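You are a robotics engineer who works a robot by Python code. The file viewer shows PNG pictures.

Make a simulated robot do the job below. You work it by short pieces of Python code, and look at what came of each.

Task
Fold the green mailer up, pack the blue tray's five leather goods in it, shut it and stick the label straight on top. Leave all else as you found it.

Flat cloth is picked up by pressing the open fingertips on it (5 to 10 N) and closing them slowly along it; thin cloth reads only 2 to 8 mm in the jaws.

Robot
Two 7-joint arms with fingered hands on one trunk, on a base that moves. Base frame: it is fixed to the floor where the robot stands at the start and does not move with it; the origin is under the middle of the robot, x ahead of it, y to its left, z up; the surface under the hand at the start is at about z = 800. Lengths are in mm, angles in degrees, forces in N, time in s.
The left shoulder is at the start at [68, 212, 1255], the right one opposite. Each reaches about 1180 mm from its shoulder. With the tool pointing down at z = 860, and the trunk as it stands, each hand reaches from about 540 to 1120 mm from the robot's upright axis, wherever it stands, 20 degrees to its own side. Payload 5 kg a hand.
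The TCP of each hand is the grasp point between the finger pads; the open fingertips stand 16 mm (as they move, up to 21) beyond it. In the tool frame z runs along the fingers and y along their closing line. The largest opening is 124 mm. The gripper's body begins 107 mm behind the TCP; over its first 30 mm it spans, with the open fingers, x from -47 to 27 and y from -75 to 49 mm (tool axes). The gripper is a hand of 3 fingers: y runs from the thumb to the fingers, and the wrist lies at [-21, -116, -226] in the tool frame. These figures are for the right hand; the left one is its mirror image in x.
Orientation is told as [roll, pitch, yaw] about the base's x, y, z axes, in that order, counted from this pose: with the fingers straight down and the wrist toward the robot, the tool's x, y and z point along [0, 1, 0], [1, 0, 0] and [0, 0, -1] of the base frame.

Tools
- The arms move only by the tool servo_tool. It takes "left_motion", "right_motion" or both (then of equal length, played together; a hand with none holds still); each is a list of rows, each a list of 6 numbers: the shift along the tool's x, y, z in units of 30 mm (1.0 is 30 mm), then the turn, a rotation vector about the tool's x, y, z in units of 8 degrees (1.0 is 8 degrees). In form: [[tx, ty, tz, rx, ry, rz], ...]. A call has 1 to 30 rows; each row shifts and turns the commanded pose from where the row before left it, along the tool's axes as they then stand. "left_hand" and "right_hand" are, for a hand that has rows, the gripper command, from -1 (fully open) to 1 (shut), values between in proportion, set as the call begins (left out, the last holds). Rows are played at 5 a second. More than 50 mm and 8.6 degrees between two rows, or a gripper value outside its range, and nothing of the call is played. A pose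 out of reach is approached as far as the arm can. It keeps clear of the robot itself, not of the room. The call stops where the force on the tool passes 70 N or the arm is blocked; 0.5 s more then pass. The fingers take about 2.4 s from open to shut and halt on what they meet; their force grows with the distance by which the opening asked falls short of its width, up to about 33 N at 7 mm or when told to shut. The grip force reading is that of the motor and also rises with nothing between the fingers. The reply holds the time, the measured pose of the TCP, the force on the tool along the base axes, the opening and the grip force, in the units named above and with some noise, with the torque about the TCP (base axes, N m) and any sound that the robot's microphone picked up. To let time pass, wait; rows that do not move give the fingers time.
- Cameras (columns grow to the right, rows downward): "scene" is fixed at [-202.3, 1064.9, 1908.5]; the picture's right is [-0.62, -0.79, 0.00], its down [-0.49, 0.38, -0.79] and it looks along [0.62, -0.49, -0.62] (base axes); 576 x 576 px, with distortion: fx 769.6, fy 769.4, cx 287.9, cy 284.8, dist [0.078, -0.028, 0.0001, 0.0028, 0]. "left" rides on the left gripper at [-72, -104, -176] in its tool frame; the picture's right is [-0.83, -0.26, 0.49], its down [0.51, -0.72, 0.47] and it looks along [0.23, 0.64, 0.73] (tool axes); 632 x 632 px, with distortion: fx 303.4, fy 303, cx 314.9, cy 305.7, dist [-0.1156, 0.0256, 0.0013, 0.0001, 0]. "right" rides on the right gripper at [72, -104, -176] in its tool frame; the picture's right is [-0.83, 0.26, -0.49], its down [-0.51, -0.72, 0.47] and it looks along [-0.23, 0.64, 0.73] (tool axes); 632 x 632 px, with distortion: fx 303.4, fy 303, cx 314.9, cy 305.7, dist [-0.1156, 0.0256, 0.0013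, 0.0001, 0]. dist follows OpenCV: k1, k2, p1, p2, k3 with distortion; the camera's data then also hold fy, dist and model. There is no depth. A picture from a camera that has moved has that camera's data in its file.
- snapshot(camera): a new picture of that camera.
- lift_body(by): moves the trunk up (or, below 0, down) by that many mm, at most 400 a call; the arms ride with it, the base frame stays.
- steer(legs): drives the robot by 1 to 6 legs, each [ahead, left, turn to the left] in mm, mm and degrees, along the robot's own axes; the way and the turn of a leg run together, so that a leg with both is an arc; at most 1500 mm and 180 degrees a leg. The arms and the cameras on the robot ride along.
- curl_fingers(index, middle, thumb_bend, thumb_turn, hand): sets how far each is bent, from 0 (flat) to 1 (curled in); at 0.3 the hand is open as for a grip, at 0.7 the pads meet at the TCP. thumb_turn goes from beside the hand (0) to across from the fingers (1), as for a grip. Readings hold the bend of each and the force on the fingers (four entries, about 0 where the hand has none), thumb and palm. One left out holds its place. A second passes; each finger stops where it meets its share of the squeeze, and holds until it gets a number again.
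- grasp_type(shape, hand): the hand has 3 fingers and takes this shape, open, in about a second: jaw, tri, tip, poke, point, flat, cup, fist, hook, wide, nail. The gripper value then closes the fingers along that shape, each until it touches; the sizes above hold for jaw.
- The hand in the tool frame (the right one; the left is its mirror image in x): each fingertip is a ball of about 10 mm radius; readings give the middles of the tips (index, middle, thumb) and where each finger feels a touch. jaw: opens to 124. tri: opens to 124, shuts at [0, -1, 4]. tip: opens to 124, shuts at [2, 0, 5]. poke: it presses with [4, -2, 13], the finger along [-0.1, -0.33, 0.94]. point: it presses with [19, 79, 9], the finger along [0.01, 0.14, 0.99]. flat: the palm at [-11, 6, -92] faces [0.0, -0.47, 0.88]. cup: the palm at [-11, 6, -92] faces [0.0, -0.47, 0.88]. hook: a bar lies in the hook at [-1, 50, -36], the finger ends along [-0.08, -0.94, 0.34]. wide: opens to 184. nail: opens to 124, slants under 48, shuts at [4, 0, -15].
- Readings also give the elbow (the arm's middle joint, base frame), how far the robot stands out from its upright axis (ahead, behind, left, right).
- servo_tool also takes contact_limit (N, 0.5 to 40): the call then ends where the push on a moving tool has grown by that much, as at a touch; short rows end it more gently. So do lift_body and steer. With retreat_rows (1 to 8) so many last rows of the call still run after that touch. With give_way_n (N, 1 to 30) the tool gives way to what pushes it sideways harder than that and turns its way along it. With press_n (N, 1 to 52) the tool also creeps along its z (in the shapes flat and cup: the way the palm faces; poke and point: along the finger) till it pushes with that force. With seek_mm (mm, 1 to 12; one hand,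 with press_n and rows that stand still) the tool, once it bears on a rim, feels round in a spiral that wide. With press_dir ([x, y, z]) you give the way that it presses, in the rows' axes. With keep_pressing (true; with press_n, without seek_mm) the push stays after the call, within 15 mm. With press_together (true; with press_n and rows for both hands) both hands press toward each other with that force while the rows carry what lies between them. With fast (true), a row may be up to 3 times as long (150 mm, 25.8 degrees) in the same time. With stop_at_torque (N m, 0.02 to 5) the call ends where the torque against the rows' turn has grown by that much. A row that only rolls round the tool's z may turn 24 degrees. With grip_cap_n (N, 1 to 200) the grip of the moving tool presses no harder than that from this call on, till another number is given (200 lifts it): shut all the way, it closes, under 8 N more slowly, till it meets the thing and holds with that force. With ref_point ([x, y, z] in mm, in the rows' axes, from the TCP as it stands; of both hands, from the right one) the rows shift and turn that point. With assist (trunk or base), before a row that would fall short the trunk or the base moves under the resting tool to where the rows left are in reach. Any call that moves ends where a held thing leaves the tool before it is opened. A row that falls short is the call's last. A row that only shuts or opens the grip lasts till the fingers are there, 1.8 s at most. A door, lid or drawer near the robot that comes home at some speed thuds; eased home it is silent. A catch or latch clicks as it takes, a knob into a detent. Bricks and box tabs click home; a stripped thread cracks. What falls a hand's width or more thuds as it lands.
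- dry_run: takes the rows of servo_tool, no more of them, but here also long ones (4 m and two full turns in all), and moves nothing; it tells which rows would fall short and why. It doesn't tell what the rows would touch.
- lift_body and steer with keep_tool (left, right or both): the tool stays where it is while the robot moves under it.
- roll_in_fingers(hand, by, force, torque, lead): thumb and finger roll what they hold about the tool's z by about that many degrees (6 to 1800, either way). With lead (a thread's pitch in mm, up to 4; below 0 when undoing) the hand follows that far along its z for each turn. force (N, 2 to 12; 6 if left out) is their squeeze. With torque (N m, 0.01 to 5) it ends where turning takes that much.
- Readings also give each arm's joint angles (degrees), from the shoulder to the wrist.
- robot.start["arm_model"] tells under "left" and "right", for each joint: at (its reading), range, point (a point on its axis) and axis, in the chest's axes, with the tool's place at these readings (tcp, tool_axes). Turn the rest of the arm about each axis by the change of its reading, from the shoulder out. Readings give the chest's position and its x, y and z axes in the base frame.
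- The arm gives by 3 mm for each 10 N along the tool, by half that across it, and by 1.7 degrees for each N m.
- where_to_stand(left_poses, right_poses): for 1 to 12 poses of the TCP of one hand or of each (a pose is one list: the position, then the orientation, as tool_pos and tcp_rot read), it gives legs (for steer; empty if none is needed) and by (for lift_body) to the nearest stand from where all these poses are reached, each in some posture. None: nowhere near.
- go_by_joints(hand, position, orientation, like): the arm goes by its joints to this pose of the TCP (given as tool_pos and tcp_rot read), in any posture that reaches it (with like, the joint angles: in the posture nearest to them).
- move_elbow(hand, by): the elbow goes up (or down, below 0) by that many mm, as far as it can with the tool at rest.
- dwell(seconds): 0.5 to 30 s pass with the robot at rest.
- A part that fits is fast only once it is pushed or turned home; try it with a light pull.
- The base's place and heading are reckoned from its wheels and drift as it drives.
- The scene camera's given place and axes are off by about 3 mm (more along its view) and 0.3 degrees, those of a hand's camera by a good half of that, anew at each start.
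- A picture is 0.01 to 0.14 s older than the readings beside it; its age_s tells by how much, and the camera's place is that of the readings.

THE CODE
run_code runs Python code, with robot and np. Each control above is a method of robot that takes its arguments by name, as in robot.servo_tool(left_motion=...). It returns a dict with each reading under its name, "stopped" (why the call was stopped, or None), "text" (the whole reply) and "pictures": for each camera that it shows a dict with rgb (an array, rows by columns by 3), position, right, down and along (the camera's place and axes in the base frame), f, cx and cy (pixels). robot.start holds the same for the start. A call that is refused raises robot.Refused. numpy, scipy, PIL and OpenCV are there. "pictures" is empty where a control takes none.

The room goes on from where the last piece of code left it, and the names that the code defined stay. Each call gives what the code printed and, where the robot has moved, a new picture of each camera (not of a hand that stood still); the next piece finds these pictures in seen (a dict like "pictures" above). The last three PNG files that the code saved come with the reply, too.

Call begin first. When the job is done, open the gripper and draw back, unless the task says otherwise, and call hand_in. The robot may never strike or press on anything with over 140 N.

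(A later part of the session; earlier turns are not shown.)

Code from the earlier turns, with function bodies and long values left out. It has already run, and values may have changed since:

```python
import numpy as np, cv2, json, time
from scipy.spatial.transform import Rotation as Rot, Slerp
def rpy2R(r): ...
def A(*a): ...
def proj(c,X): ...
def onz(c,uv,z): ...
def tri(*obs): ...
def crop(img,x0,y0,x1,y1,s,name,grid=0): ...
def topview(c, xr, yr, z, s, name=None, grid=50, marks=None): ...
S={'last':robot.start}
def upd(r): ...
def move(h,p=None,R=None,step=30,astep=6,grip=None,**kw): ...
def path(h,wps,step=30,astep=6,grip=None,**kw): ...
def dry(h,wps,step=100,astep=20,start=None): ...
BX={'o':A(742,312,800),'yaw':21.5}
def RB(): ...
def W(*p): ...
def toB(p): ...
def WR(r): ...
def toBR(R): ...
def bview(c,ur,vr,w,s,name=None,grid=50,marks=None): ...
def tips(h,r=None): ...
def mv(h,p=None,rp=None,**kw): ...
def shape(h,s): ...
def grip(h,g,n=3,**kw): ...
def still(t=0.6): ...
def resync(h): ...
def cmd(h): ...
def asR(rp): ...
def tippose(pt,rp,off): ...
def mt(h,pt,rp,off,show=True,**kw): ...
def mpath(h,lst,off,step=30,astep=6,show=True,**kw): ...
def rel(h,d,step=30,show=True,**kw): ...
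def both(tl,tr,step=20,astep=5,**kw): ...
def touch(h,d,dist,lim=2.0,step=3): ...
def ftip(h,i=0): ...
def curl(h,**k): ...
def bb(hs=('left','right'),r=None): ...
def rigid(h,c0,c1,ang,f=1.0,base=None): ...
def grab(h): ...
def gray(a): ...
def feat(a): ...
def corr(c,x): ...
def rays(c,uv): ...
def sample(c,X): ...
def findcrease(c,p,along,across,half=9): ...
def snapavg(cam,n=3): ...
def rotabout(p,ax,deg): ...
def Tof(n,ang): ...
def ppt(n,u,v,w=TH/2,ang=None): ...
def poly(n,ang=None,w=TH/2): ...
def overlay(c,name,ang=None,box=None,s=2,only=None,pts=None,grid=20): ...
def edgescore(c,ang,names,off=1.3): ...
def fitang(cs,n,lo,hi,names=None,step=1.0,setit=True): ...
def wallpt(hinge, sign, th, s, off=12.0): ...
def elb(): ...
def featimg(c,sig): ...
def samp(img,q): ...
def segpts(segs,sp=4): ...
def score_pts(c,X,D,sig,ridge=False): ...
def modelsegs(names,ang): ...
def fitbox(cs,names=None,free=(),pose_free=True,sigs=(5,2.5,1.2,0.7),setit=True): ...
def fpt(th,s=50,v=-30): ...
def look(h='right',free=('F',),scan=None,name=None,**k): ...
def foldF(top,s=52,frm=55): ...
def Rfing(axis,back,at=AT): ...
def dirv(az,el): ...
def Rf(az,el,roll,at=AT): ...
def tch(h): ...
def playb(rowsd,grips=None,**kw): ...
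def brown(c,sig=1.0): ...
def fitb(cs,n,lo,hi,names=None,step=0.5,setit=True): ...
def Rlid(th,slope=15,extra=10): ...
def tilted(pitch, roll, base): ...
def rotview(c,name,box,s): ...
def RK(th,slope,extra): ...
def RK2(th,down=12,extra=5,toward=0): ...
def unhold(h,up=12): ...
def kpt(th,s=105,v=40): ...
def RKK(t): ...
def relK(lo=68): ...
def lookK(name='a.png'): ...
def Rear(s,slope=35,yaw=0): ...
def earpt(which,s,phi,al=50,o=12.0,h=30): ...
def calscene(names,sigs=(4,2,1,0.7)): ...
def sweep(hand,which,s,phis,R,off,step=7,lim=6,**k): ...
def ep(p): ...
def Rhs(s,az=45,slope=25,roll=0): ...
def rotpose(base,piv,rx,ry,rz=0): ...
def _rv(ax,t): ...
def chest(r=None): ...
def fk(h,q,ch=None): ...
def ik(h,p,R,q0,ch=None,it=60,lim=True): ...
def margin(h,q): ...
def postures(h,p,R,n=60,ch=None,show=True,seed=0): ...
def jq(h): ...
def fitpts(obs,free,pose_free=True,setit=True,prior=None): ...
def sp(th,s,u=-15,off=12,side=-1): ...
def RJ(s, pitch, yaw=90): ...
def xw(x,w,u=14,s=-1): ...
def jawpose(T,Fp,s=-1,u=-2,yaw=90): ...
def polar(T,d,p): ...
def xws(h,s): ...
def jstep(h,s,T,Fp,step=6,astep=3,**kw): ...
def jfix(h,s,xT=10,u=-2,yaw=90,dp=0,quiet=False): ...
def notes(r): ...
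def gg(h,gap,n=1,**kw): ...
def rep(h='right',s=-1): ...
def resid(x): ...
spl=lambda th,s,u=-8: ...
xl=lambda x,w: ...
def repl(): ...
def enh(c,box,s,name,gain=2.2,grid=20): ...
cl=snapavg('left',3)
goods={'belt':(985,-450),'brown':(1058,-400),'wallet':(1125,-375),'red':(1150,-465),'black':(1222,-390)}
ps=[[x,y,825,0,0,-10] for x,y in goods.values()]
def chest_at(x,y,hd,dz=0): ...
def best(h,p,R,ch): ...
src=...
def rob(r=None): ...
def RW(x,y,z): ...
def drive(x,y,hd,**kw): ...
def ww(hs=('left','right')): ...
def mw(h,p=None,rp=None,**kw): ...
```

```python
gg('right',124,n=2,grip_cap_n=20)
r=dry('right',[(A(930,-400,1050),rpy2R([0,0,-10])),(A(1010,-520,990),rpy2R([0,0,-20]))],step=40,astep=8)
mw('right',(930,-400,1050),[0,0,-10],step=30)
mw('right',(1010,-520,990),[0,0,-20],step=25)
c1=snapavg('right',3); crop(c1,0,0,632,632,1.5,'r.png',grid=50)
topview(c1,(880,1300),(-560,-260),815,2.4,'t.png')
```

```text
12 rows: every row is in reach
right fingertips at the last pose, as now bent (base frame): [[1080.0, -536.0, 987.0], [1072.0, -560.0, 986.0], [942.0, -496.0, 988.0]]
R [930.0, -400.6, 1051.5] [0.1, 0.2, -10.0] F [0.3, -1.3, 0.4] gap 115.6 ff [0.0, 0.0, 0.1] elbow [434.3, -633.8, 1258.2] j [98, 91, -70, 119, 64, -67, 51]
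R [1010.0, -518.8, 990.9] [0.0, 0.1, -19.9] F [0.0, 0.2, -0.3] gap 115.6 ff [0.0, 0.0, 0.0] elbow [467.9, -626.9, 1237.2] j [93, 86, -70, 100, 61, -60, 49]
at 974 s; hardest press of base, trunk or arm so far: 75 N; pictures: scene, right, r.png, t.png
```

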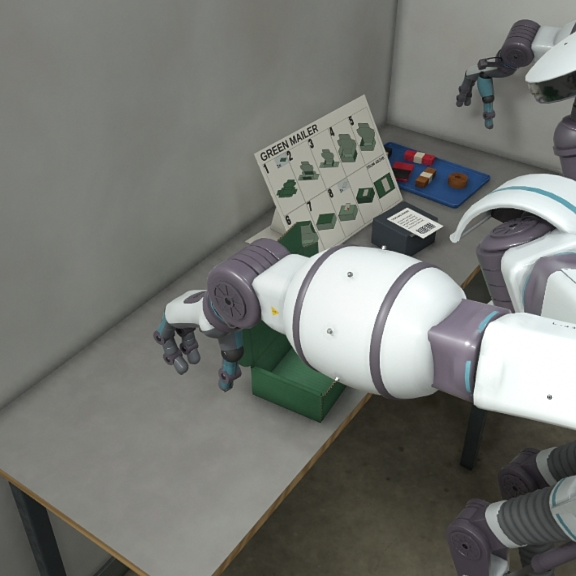

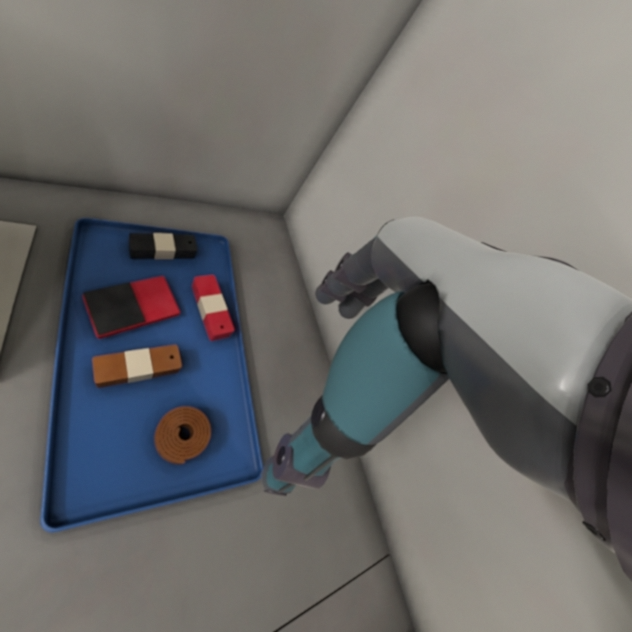

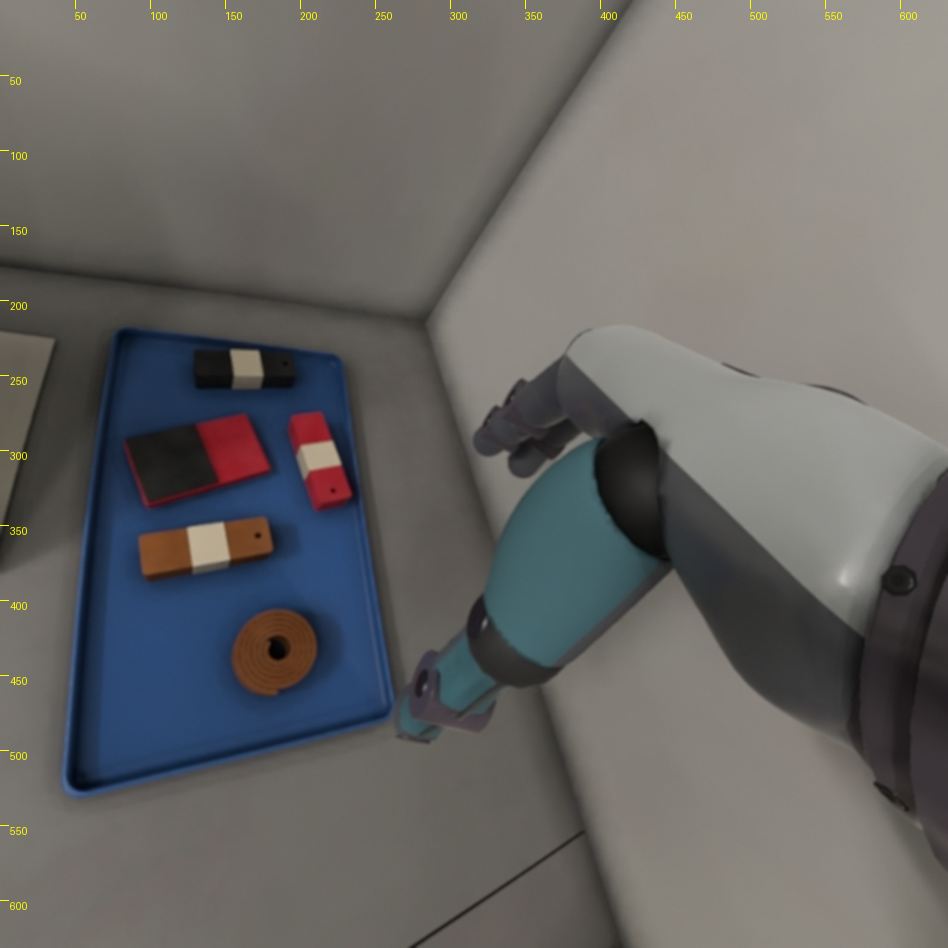

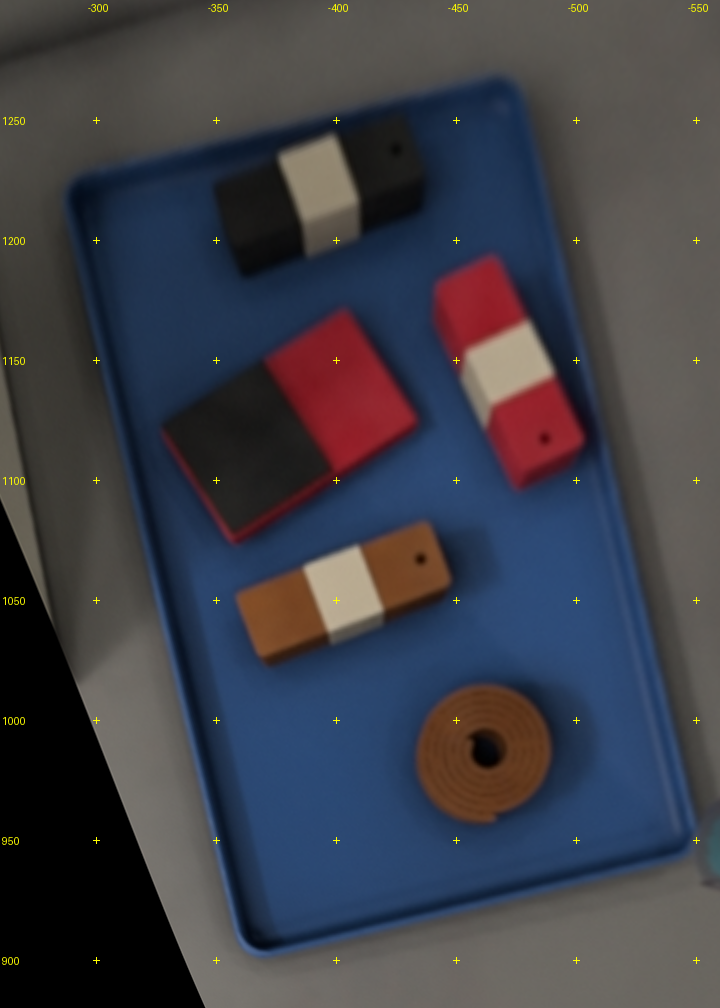

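```python
mw('right',(1130,-520,960),[0,0,10],step=25)
c2=snapavg('right',3); crop(c2,0,150,400,632,2.0,'r.png',grid=20)
crop(c1,40,200,280,480,3.6,'r1.png',grid=20)
```

```text
R [1129.3, -522.1, 957.4] [-0.1, -0.1, 10.0] F [0.4, -1.1, -0.2] gap 115.6 ff [0.0, 0.1, 0.0] elbow [578.5, -577.3, 1201.6] j [94, 71, -68, 71, 86, -52, -5]
at 978 s; hardest press of base, trunk or arm so far: 75 N; pictures: scene, right, r.png, r1.png
```

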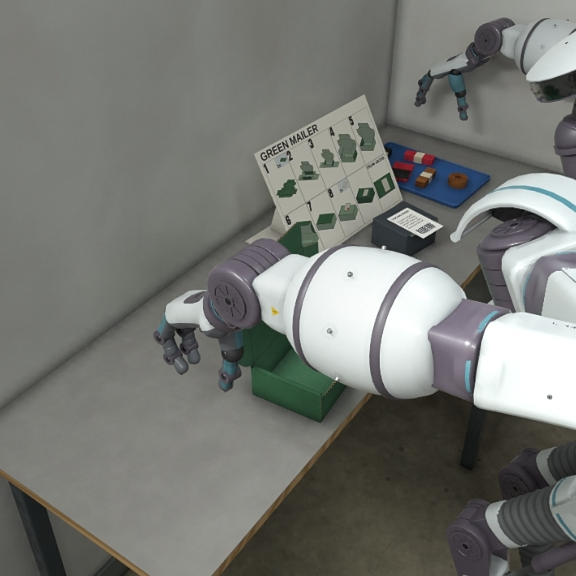

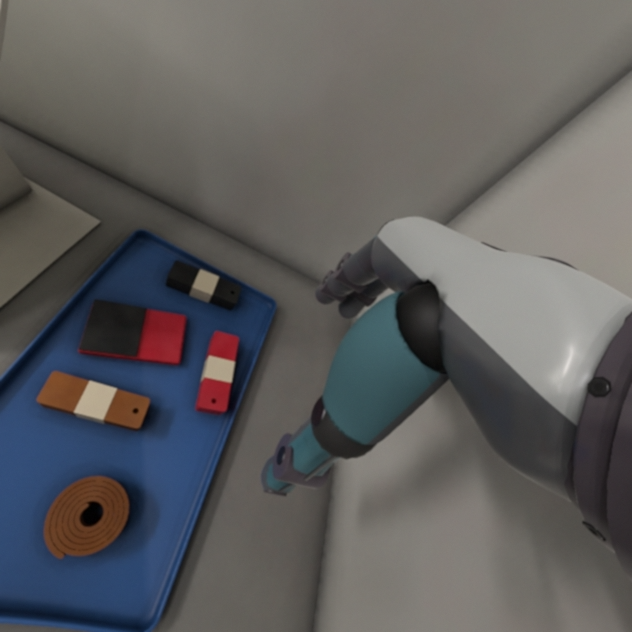

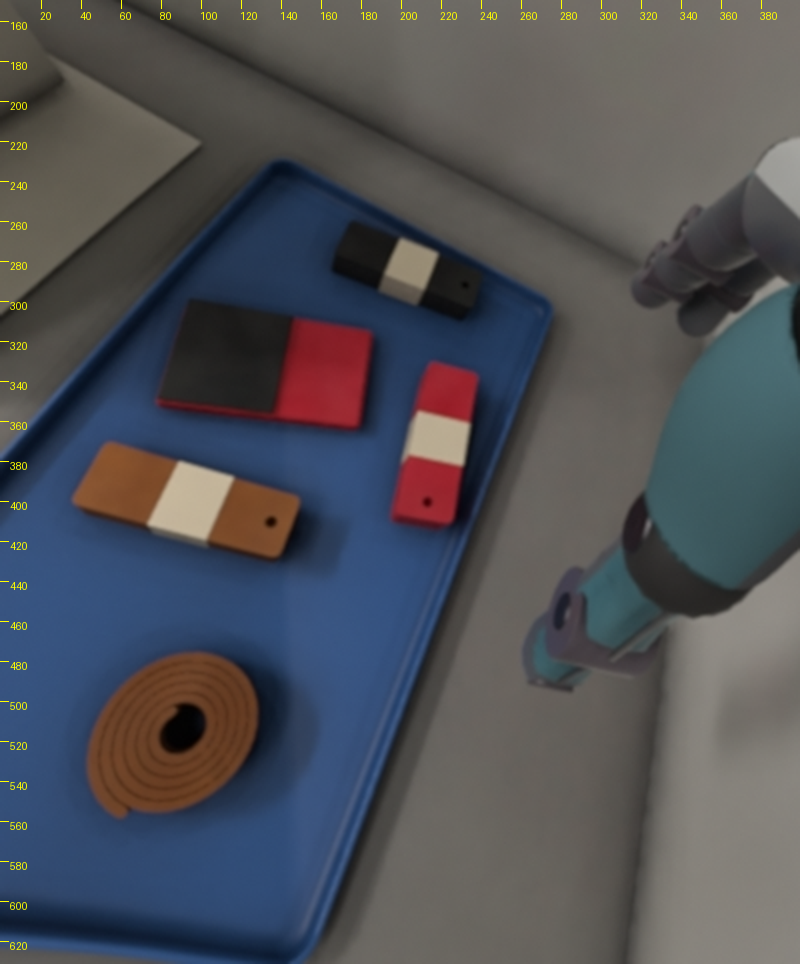

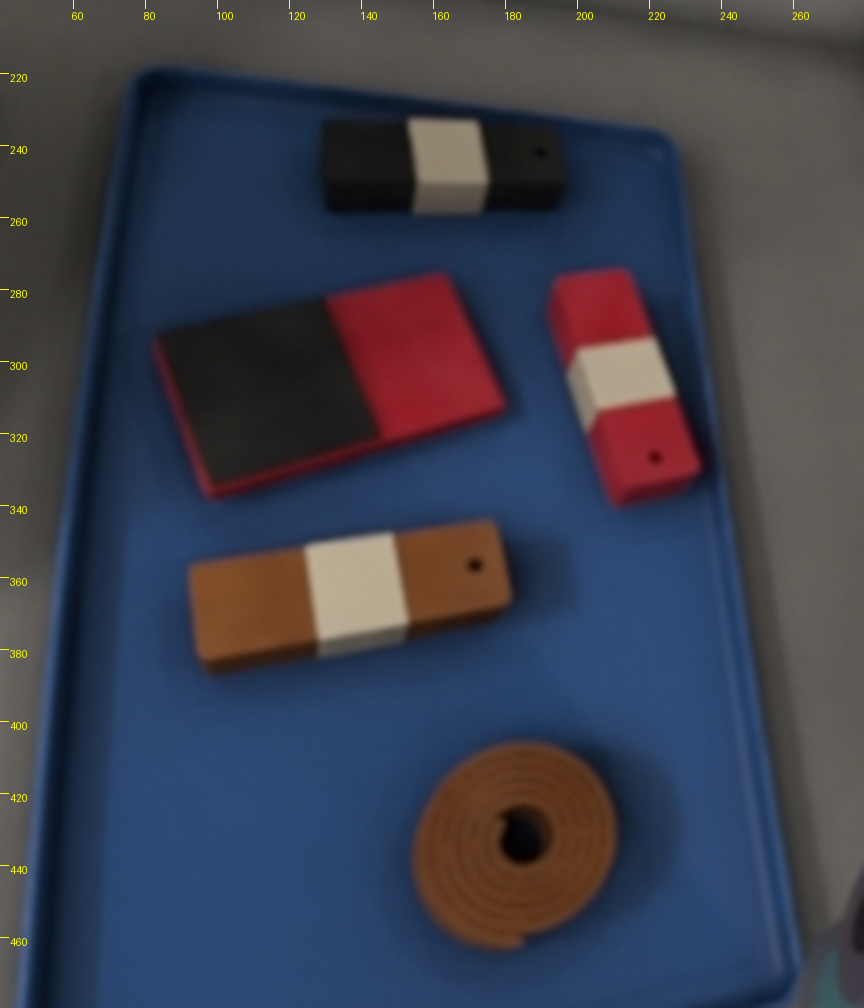

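```python
F_={'brown hole':((171.5,356.5),(135,410)),'red hole':((221.5,326.5),(213,400)),'black hole':((189.5,242),(231.5,291.5)),
'wFL':((82.5,293),(94,298.5)),'wFR':((163.5,275),(186,314.5)),'wNR':((180,312),(180,361)),'wNL':((97,334),(79,348)),'wNLb':((98.5,338),(78,352)),
'belt end':((184,462),(62,558)),'belt c':((185,431),(90.5,513)),'b1':((91.5,357),(53,370)),'b2':((177.5,344),(149.5,397.5)),'b3':((182,367),(138,428)),'b4':((94.5,383),(35,398)),
'blackband bot':((155,258.5),(189,294)),'tray1':((77,218),(137,229)),'tray2':((227,236),(276,300))}
PT={}
for k,(a,b) in F_.items():
    X,e=tri((c1,a),(c2,b)); PT[k]=X; print(k,X.round(1),e)
zt=PT['brown hole'][2]
topview(c2,(930,1280),(-530,-300),zt,2.8,'t.png',grid=25)
topview(c1,(930,1280),(-530,-300),zt,2.8,'t1.png',grid=25)
```

```text
brown hole [1063.6 -434.2  825.7] [0.5, 0.5]
red hole [1113.  -484.6  824.2] [0.4, 0.4]
black hole [1227.1 -423.9  828.3] [0.8, 0.8]
wFL [1122.2 -326.5  816.5] [1.0, 1.0]
wFR [1173.1 -403.5  815. ] [0.9, 0.9]
wNR [1129.1 -433.3  809.7] [1.1, 1.1]
wNL [1078.1 -354.9  814.6] [0.3, 0.3]
wNLb [1074.8 -357.1  813.2] [0.7, 0.7]
belt end [ 958.  -464.7  823.9] [0.1, 0.1]
belt c [ 986.9 -460.7  827.8] [0.3, 0.3]
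b1 [1049.2 -358.7  824.2] [0.4, 0.4]
b2 [1078.2 -437.2  829.1] [1.0, 1.0]
b3 [1053.  -446.9  827.7] [0.6, 0.6]
b4 [1024.6 -367.8  824.8] [1.5, 1.5]
blackband bot [1198.7 -387.4  810. ] [1.0, 1.0]
tray1 [1217.9 -288.1  821.4] [0.3, 0.3]
tray2 [1260.1 -472.3  827.5] [1.0, 1.0]
at 978 s; hardest press of base, trunk or arm so far: 75 N; pictures: t.png, t1.png
```

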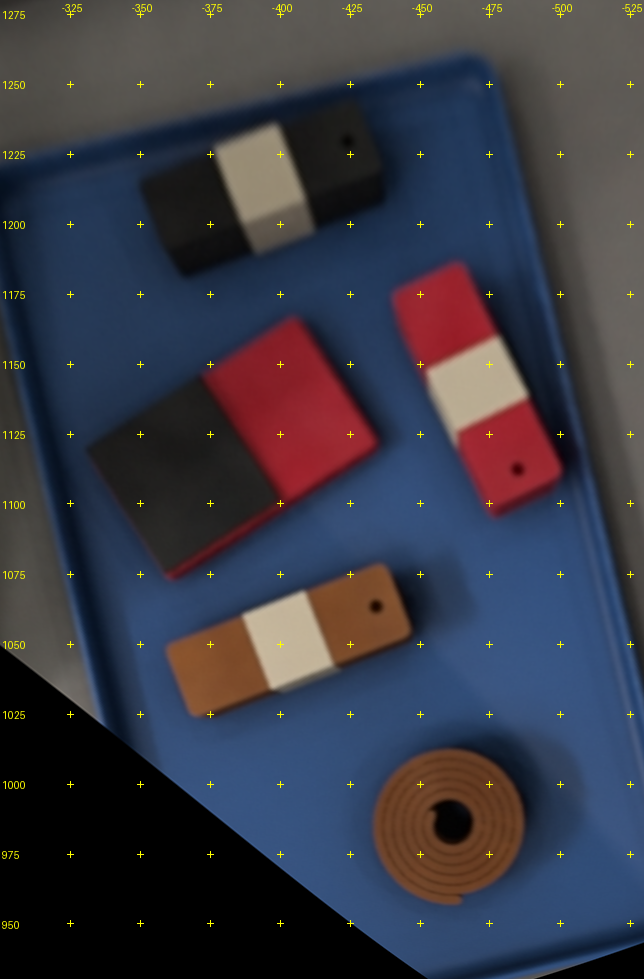

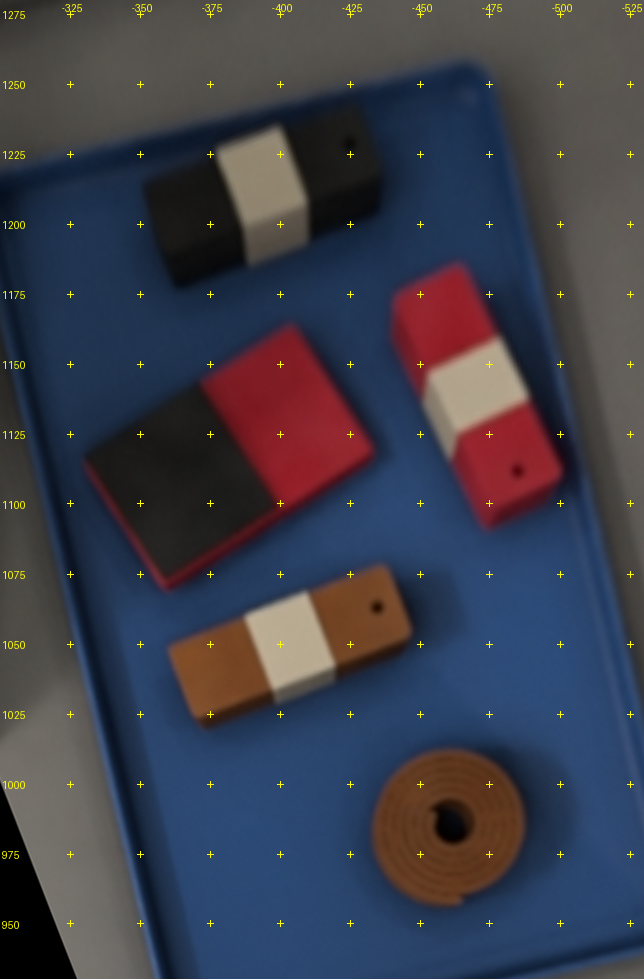

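```python
G={'belt':(986,-460,20),'brown':(1051.3,-403,20.7),'wallet':(1124.5,-379.5,33),'red':(1142,-470.5,24.9),'black':(1217,-394,20)}
cl=snapavg('left',3)
fitbox([cl],['base','F','K','lid','tuck','wL','SL'],free=[],sigs=(4,2.5,1.2,0.7)); print(BX)
overlay(cl,'l.png',box=(432,30,632,380),s=2.6)
src='''
def tcp_for(x,y,z,yaw,xo=-2.0):
    R=rpy2R([0,0,yaw]); return A(x,y,z)-R@A(xo,0,0),R
def hover(name,gap,z=900):
    x,y,yaw=G[name]; p,R=tcp_for(x,y,z,yaw); move('right',p,R,step=25,grip=1-gap/62,quiet=True,grip_cap_n=200); still(0.5); ww('right')
def descend(name,z,lim=4):
    x,y,yaw=G[name]; p,R=tcp_for(x,y,z+22,yaw); move('right',p,R,step=15,quiet=True)
    p,R=tcp_for(x,y,z,yaw); r=move('right',p,R,step=4,quiet=True,contact_limit=lim); ww('right'); print('tips',tips('right').round(1).tolist()); return r
'''
open('h17.py','w').write(src); exec(src)
mw('right',(1070,-440,950),[0,0,18],step=25)
hover('brown',48,885)
cr=snapavg('right',2); crop(cr,130,230,430,530,3,'r.png',grid=20); print(proj(cr,A(1051.3,-403,826)))
```

```text
fit (array([-4.5,  3.4]), np.float64(-0.13)) {} score 161.9
{'o': array([658.34919563, 324.20855559, 800.        ]), 'yaw': np.float64(22.430153128224802)}
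R [1070.2, -441.1, 949.7] [-0.3, 0.2, 17.9] F [-0.3, -0.3, -0.1] gap 115.6 ff [0.0, 0.0, 0.0] elbow [536.1, -597.0, 1205.0] j [89, 77, -68, 88, 84, -50, 0]
R [1051.6, -401.8, 883.9] [-0.2, 0.2, 20.7] F [-0.1, 0.3, -0.3] gap 48.6 ff [0.1, 0.0, 0.0] elbow [533.2, -599.9, 1192.8] j [87, 76, -72, 92, 81, -43, 3]
[282.83380582 388.22365859]
at 985 s; hardest press of base, trunk or arm so far: 75 N; pictures: scene, right, l.png, r.png
```

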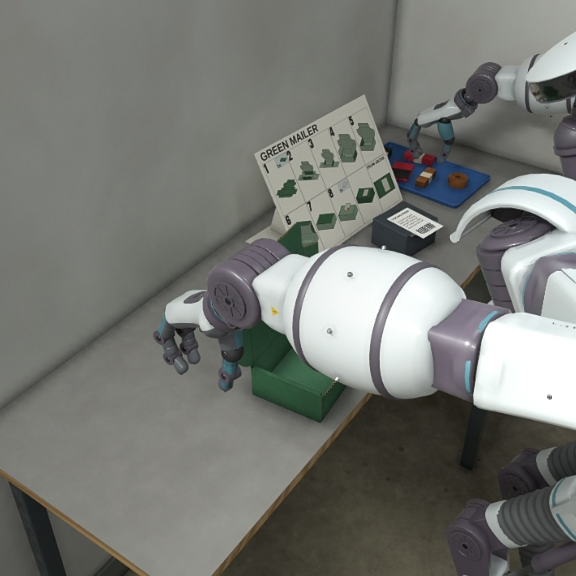

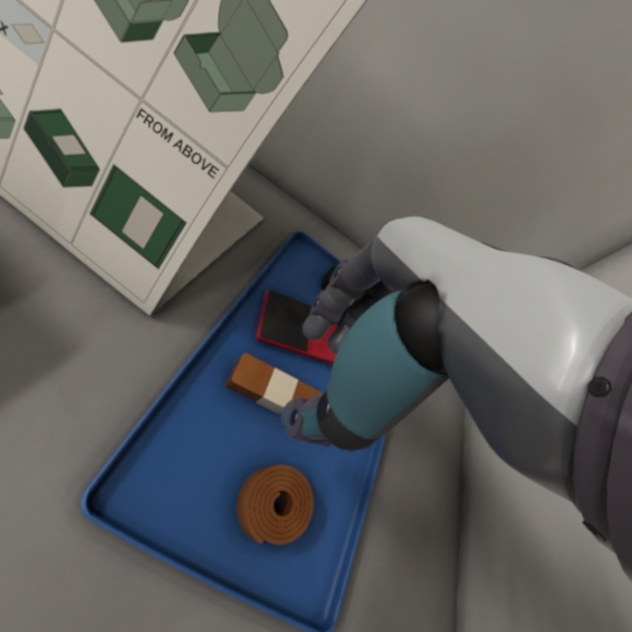

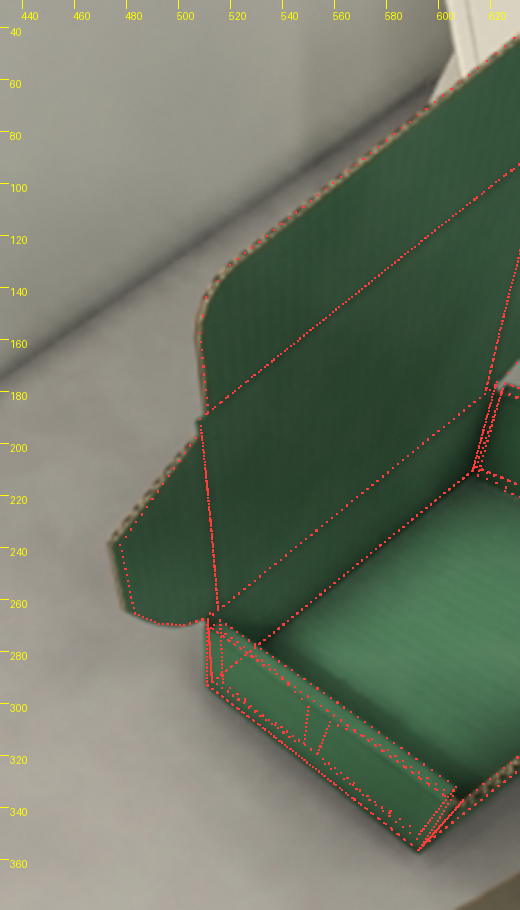

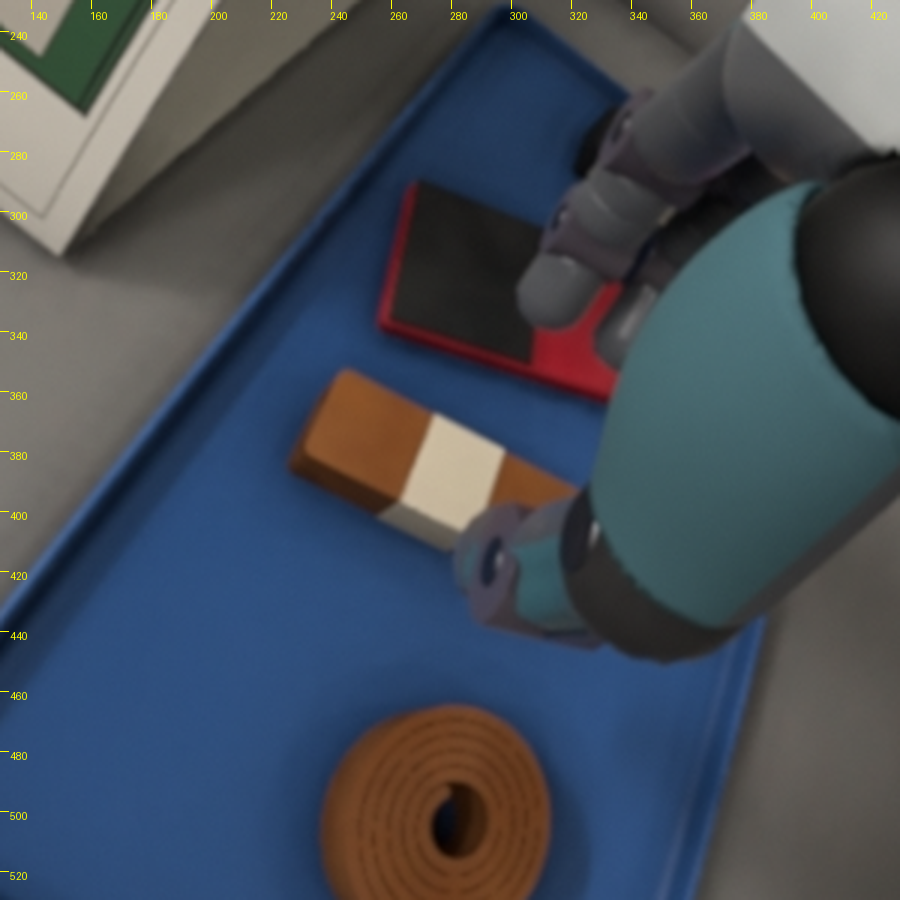

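```python
descend('brown',823)
r=grip('right',1.0,n=6,grip_cap_n=12); ww('right')
p,R=cmd('right'); mw('right',p+A(0,0,40),step=8); 
r=still(0.8); print(r.get('right_mean force'))
cr=snapavg('right',1); crop(cr,130,230,430,530,3,'r.png',grid=20)
```

```text
R [1050.7, -401.6, 823.1] [-0.1, 0.2, 20.7] F [0.0, 0.2, 0.6] gap 48.6 ff [0.0, 0.0, 0.0] elbow [545.7, -590.7, 1172.0] j [82, 74, -73, 88, 80, -38, 3]
tips [[1078.0, -382.2, 818.0], [1088.7, -404.8, 818.3], [1018.1, -414.4, 820.3]]
R [1050.7, -401.5, 823.5] [-0.2, 0.2, 20.7] F [-0.9, -0.2, -1.4] gap 24.2 ff [7.1, 4.4, 11.5] elbow [545.7, -590.7, 1172.0] j [82, 74, -73, 88, 80, -38, 3]
R [1049.8, -403.3, 862.1] [-0.2, 0.2, 20.7] F [0.1, 0.6, -0.5] gap 24.2 ff [7.2, 4.1, 11.5] elbow [536.5, -594.9, 1185.2] j [84, 76, -71, 91, 80, -41, 3]
[-0.12, -0.26, -0.21]
at 992 s; hardest press of base, trunk or arm so far: 75 N; pictures: scene, right, r.png
```

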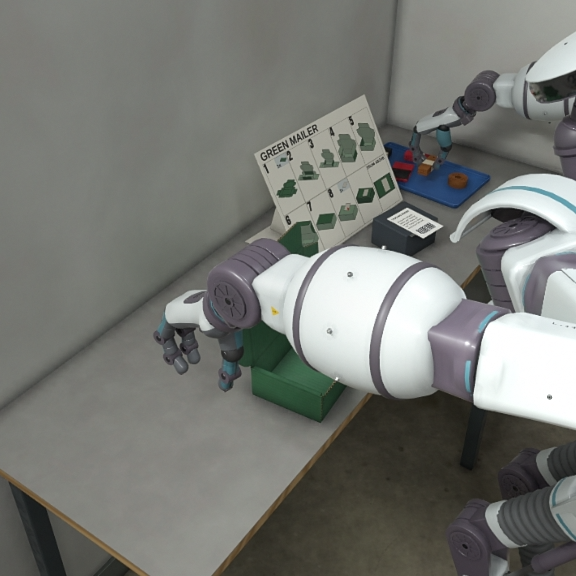

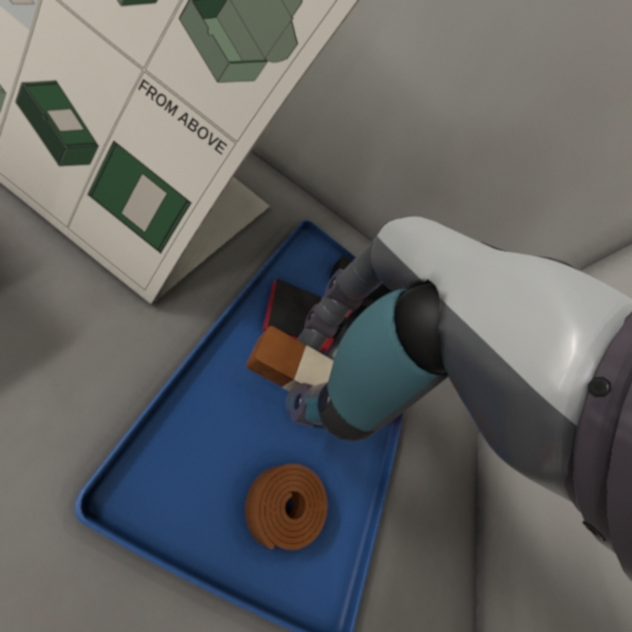

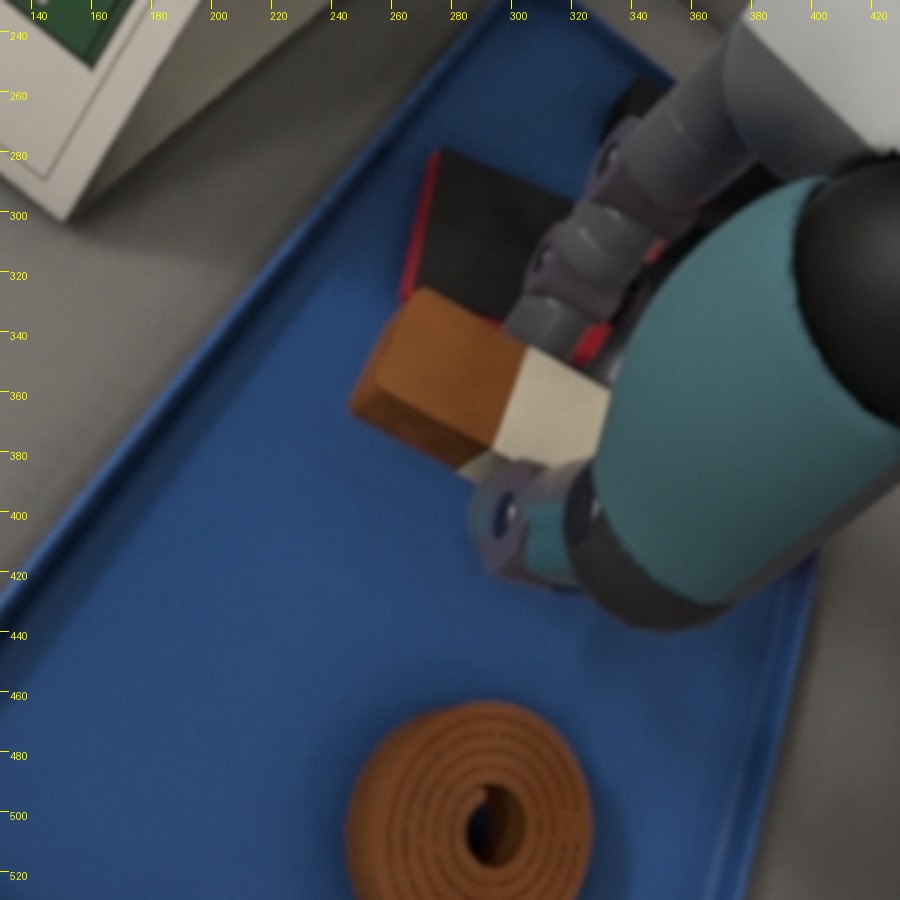

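```python
RBX=WR((0,0,0))
VIA=[(A(1010,-400,970),rpy2R([0,0,20])),(A(850,-250,990),rpy2R([0,0,20])),(A(750,40,980),rpy2R([0,0,22])),(W(-15,-90,150),RBX)]
r=dry('right',VIA+[(W(-10,45,130),RBX),(W(10,45,22),RBX)],step=60,astep=8)
if 'every row' in r['text']:
    path('right',VIA,step=30,quiet=True); ww('right')
    cr=snapavg('right',2); fitbox([cr],['base','F','K','lid','tuck','wL','SL','SR'],free=[],sigs=(2.5,1.2,0.7)); overlay(cr,'r.png',s=1.4); print(BX)
```

```text
21 rows: right hand would fall short: row 10, 11, 12, 13, 14 (row 10: joint 4 at its end (1 is at the shoulder); short by 26.0 mm and 0.0 degrees; another posture of the arm reaches the last pose; with assist the robot looks for a place from which the rows are in reach)
right fingertips at the last pose, as now bent (base frame): [[665.0, 385.0, 816.0], [676.0, 362.0, 817.0], [628.0, 360.0, 818.0]]
at 992 s; hardest press of base, trunk or arm so far: 75 N; pictures: scene
```

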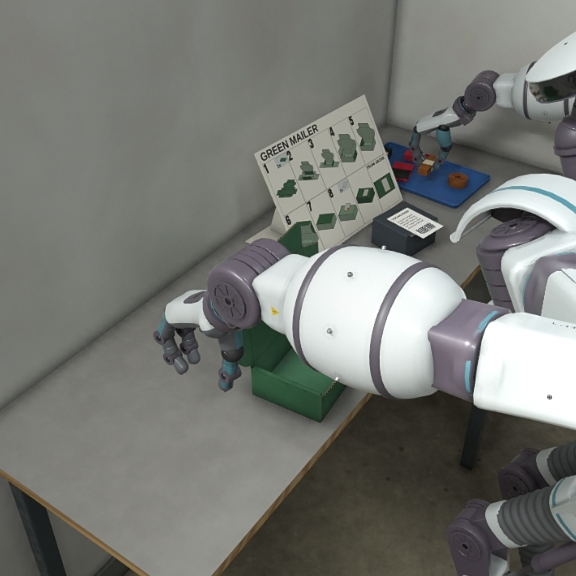

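```python
P_=fk('right',jq('right'))[2]; print('shoulder',P_[1].round())
VIA=[(A(1010,-400,960),rpy2R([0,0,20])),(A(930,-250,960),rpy2R([0,0,15])),(A(880,-20,950),rpy2R([0,0,5])),(W(-5,-230,125),WR((0,0,-15))),(W(-10,-90,125),RBX)]
for p,R in VIA+[(W(-10,45,125),RBX),(W(10,45,22),RBX),(W(0,-50,22),RBX)]:
    q,ok=ik('right',p,R,jq('right'),lim=False); print(p.round(),q.round(),ok)
r=dry('right',VIA+[(W(-10,45,125),RBX),(W(10,45,22),RBX)],step=60,astep=8)
```

```text
shoulder [ 342. -163. 1254.]
[1010. -400.  960.] [ 88.  83. -68. 101.  81. -49.   7.] True
[ 930. -250.  960.] [ 88.  81. -69. 123.  59. -57.  42.] True
[880. -20. 950.] [ 89.  53. -71. 131.  40. -89.  75.] True
[741. 110. 925.] [  84.   33.  -77.  140.   29. -109.   88.] True
[683. 237. 925.] [  84.   17.  -80.  134.   27. -109.   82.] True
[632. 362. 925.] [  83.   -1.  -83.  122.   24. -114.   85.] True
[650. 370. 822.] [  74.    3.  -87.  115.   13. -104.   80.] True
[677. 278. 822.] [  74.   14.  -85.  125.   14. -102.   79.] True
21 rows: every row is in reach
right fingertips at the last pose, as now bent (base frame): [[665.0, 385.0, 816.0], [676.0, 362.0, 817.0], [628.0, 359.0, 818.0]]
at 992 s; hardest press of base, trunk or arm so far: 75 N; pictures: scene
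```

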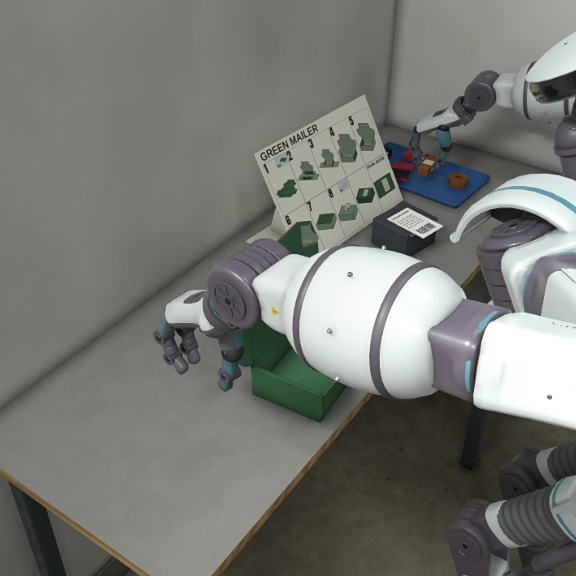

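```python
path('right',VIA,step=30,quiet=True); ww('right')
cr=snapavg('right',2); fitbox([cr],['base','F','K','lid','tuck','wL','SL','SR'],free=[],sigs=(2.5,1.2,0.7)); overlay(cr,'r.png',s=1.4); print(BX)
```

```text
R [682.4, 238.4, 924.3] [-0.3, 0.3, 22.4] F [-0.6, 0.6, -1.0] gap 23.7 ff [7.4, 3.6, 11.0] elbow [770.3, -215.1, 1051.7] j [90, 18, -85, 134, 31, -107, 87]
fit (array([ 1.8, -3.9]), np.float64(0.04)) {} score 149.5
{'o': array([661.48805348, 321.28574692, 800.        ]), 'yaw': np.float64(22.470136095651394)}
at 999 s; hardest press of base, trunk or arm so far: 75 N; pictures: scene, right, r.png
```

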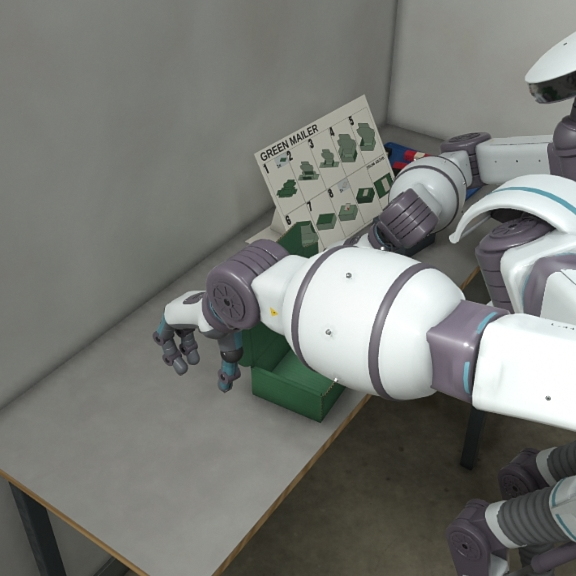

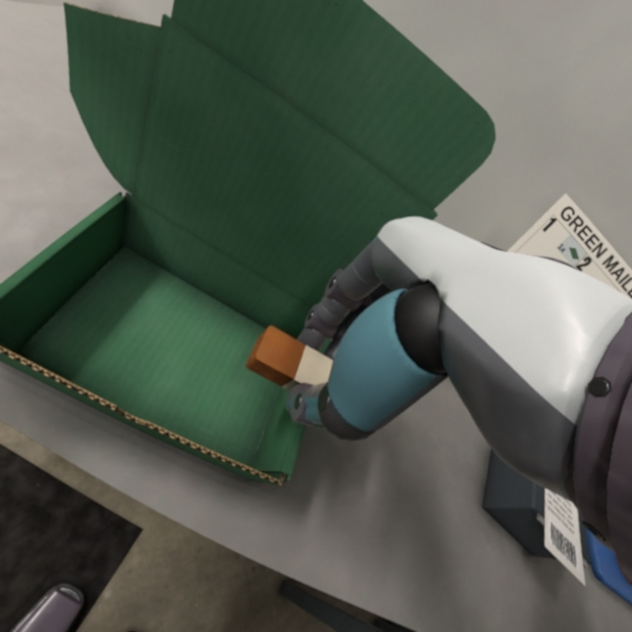

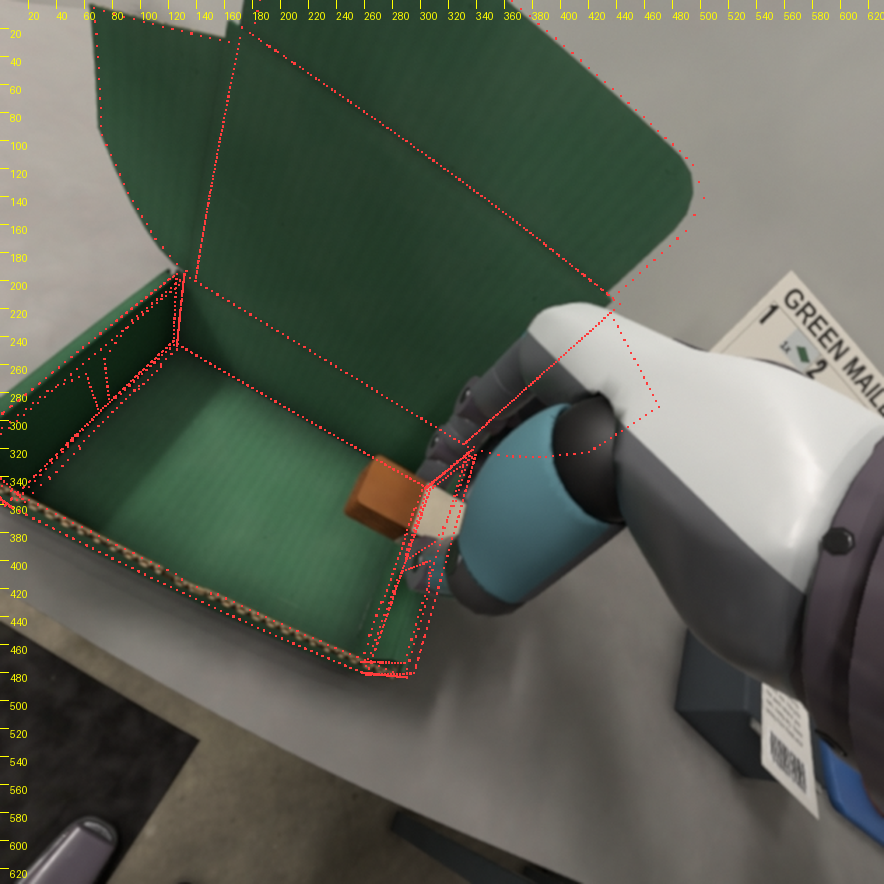

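```python
BX['o']=A(660,323,800)
src='''
def place(u,v,wT,gap,yaw=0):
    R=WR((0,0,yaw)); o=R@A(2,0,0)
    path('right',[(W(-5,v,118)+o,R),(W(u,v,wT+16)+o,R)],step=15,quiet=True)
    r=move('right',W(u,v,wT-2.5)+o,R,step=2.5,quiet=True,contact_limit=2.0); bb('right')
    gg('right',gap,n=4); bb('right'); resync('right')
def nudge(u0,u1,v,wtop=50,wT=21):
    p,R=cmd('right'); b=toB(p)
    mv('right',(b[0],b[1],wtop),None,step=10)
    mv('right',(u0,v+3,wtop),(0,0,0),step=12,grip=1-6/62,grip_cap_n=200); still(0.5)
    mv('right',(u0,v+3,wT),(0,0,0),step=6,contact_limit=3)
    mv('right',(u1,v+3,wT),(0,0,0),step=4,contact_limit=3)
    rel('right',(-8,0,0),step=8,show=False); rel('right',(0,0,40),step=15,show=False)
'''
open('h18.py','w').write(src); exec(src)
place(10,45,21.5,42)
nudge(-38,10,45)
mv('right',(-10,-50,120),(0,0,0),step=20)
cr=snapavg('right',2); bview(cr,(-90,90),(-130,130),24.3,3.2,'t.png',grid=25)
```

```text
R [11.2 46.9 22.1] [-0.1 -0.1 -0.2] F [-0.8 -0.2  0.8] tips [[30.3, 55.8, 17.1], [31.5, 31.0, 18.2], [-14.1, 48.3, 18.3]] gap 24.4 ff [7.6, 3.9, 0.1, 0.1, 11.8, 0.1]
  STOPPED: stopped in row 8 (right hand): the force on the tool changed by as much as was asked; the commanded pose now lies on the row's line, as far along as t
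R [11.3 46.9 21.9] [ 0.  -0.1 -0.2] F [ 0.2  0.8 -0.5] tips [[41.6, 55.8, 17.0], [42.6, 31.9, 17.8], [-21.2, 47.1, 17.8]] gap 42.9 ff [0.1, 0.1, 0.1, 0.0, 0.1, 0.0]
R [10.2 45.6 49.2] [ 0.  -0.1 -0.2] F [-0.  -0.3 -0.5] tips [[40.5, 54.5, 44.3], [41.6, 30.6, 45.1], [-22.3, 45.9, 45.1]] gap 42.9 ff [0.0, 0.0, 0.0, 0.0, 0.1, 0.1]
R [-38.1  46.3  50.5] [ 0.  -0.2 -0.2] F [ 0.2 -0.2 -1. ] tips [[-29.2, 54.1, 46.2], [-26.3, 31.3, 47.1], [-46.5, 47.0, 49.2]] gap 8.1 ff [0.1, 0.0, 0.1, 0.0, 0.0, 0.1]
R [-39.4  47.3  28.9] [-0.1  0.   0.4] F [-0.6  0.   1.6] tips [[-27.6, 55.4, 25.2], [-27.8, 32.2, 24.1], [-53.3, 47.1, 24.5]] gap 4.6 ff [0.0, 1.1, 0.0, 0.1, 0.0, 0.0]
  STOPPED: stopped in row 5 (right hand): the force on the tool changed by as much as was asked; the commanded pose now lies on the row's line, as far along as t
R [-26.9  46.6  29.5] [-0.1 -0.1  0.2] F [-0.8  0.5  2. ] tips [[-15.0, 54.8, 25.8], [-12.4, 32.0, 25.3], [-40.8, 46.6, 25.1]] gap 5.8 ff [0.0, 2.1, 0.0, 0.0, 0.1, 0.0]
  STOPPED: stopped in row 5 (right hand): the force on the tool changed by as much as was asked; the commanded pose now lies on the row's line, as far along as t
R [-12.2 -50.1 117.6] [ 0.1  0.  -0.2] F [-0.1 -1.1  0. ] tips [[-0.2, -42.0, 113.9], [1.0, -64.9, 112.6], [-26.1, -50.0, 113.2]] gap 5.2 ff [0.1, 0.0, 0.0, 0.0, 0.0, 0.0]
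at 1016 s; hardest press of base, trunk or arm so far: 75 N; pictures: scene, right, t.png
```

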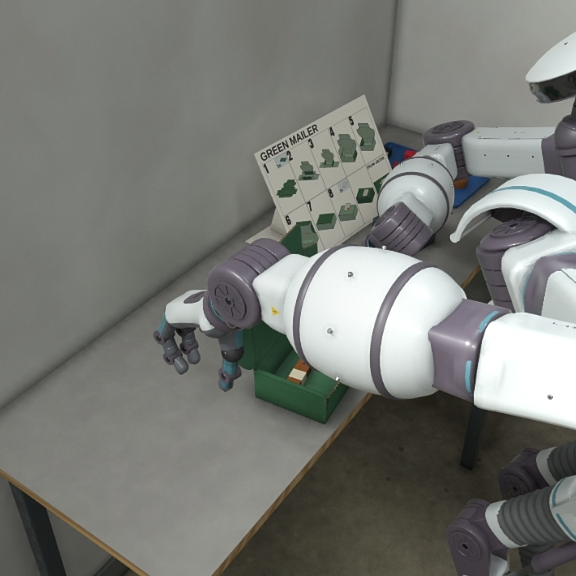

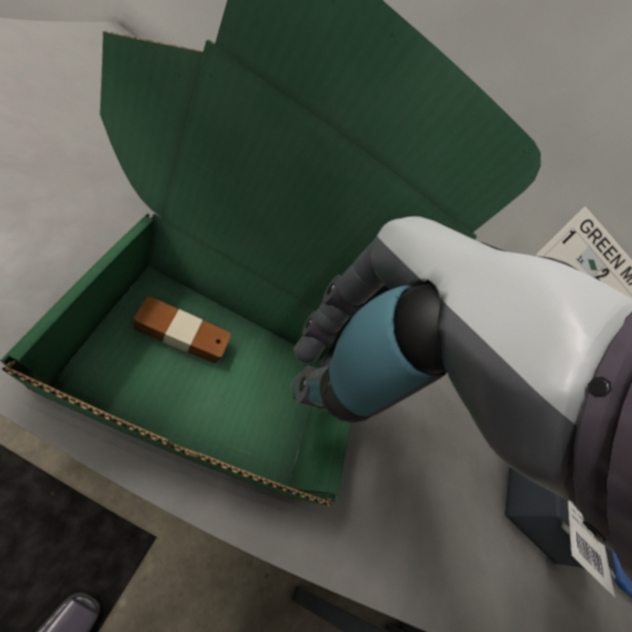

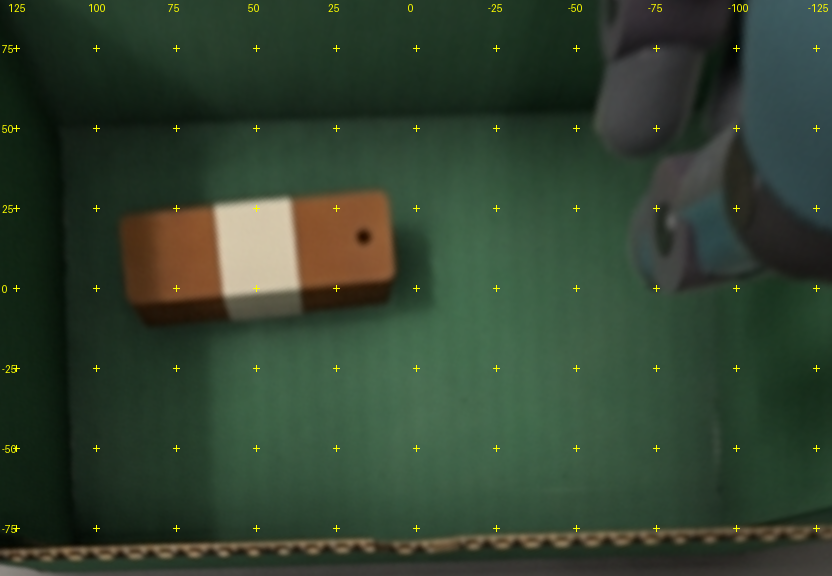

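```python
cl=snapavg('left',2)
fitbox([cr,cl],['base','F','K','lid','tuck','wL','SL','SR'],free=[],sigs=(4,2.5,1.2,0.7)); print(BX)
fitbox([cr,cl],['base','F','K','lid','tuck','wL','SL','SR'],free=['F','K'],sigs=(1.2,0.7))
overlay(cr,'r.png',s=1.4)
def via(): return [(A(1010,-400,960),rpy2R([0,0,20])),(A(930,-250,960),rpy2R([0,0,15])),(A(880,-20,950),rpy2R([0,0,5])),(W(-5,-230,125),WR((0,0,-15))),(W(-10,-90,125),WR((0,0,0)))]
path('right',via()[::-1],step=35,quiet=True); ww('right')
shape('left','tip'); gg('left',30,n=3,grip_cap_n=200); print(S['last']['left_fingertips'])
RLP=Rot.from_euler('y',-10,degrees=True).as_matrix()@RJ(1,0,90)
r=dry('left',[(W(-60,330,260),RB()@RJ(1,0,45)),(W(-25,150,150),RB()@RLP),(W(-20,48,120),RB()@RLP),(W(-20,48,22),RB()@RLP),(W(32,48,22),RB()@RLP)],step=50,astep=8)
```

```text
fit (array([-5.6,  3.5]), np.float64(1.75)) {} score 310.3
{'o': array([653.43226453, 324.09762453, 800.        ]), 'yaw': np.float64(24.22411945795149)}
fit (array([-0.4, -0. ]), np.float64(0.09)) {'F': 87.5, 'K': 87.1} score 314.6
  (resync right 6.7 0.8 )
R [1005.5, -401.6, 955.3] [0.5, 0.5, 19.7] F [0.0, -0.3, 0.5] gap 5.2 ff [0.1, 0.0, 0.1] elbow [492.1, -617.5, 1227.9] j [93, 83, -74, 101, 82, -48, 7]
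[[-3.0, 25.6, 5.4], [12.5, -4.1, -57.2], [-0.1, -25.5, 4.0]]
18 rows: left hand would fall short: row 14 (row 14: joint 4 at its end (1 is at the shoulder); short by 12.0 mm and 0.0 degrees; another posture of the arm reaches the last pose; with assist the robot looks for a place from which the rows are in reach)
left fingertips at the last pose, as now bent (base frame): [[671.0, 357.0, 818.0], [663.0, 385.0, 881.0], [652.0, 404.0, 819.0]]
at 1025 s; hardest press of base, trunk or arm so far: 75 N; pictures: scene, right, left, r.png
```

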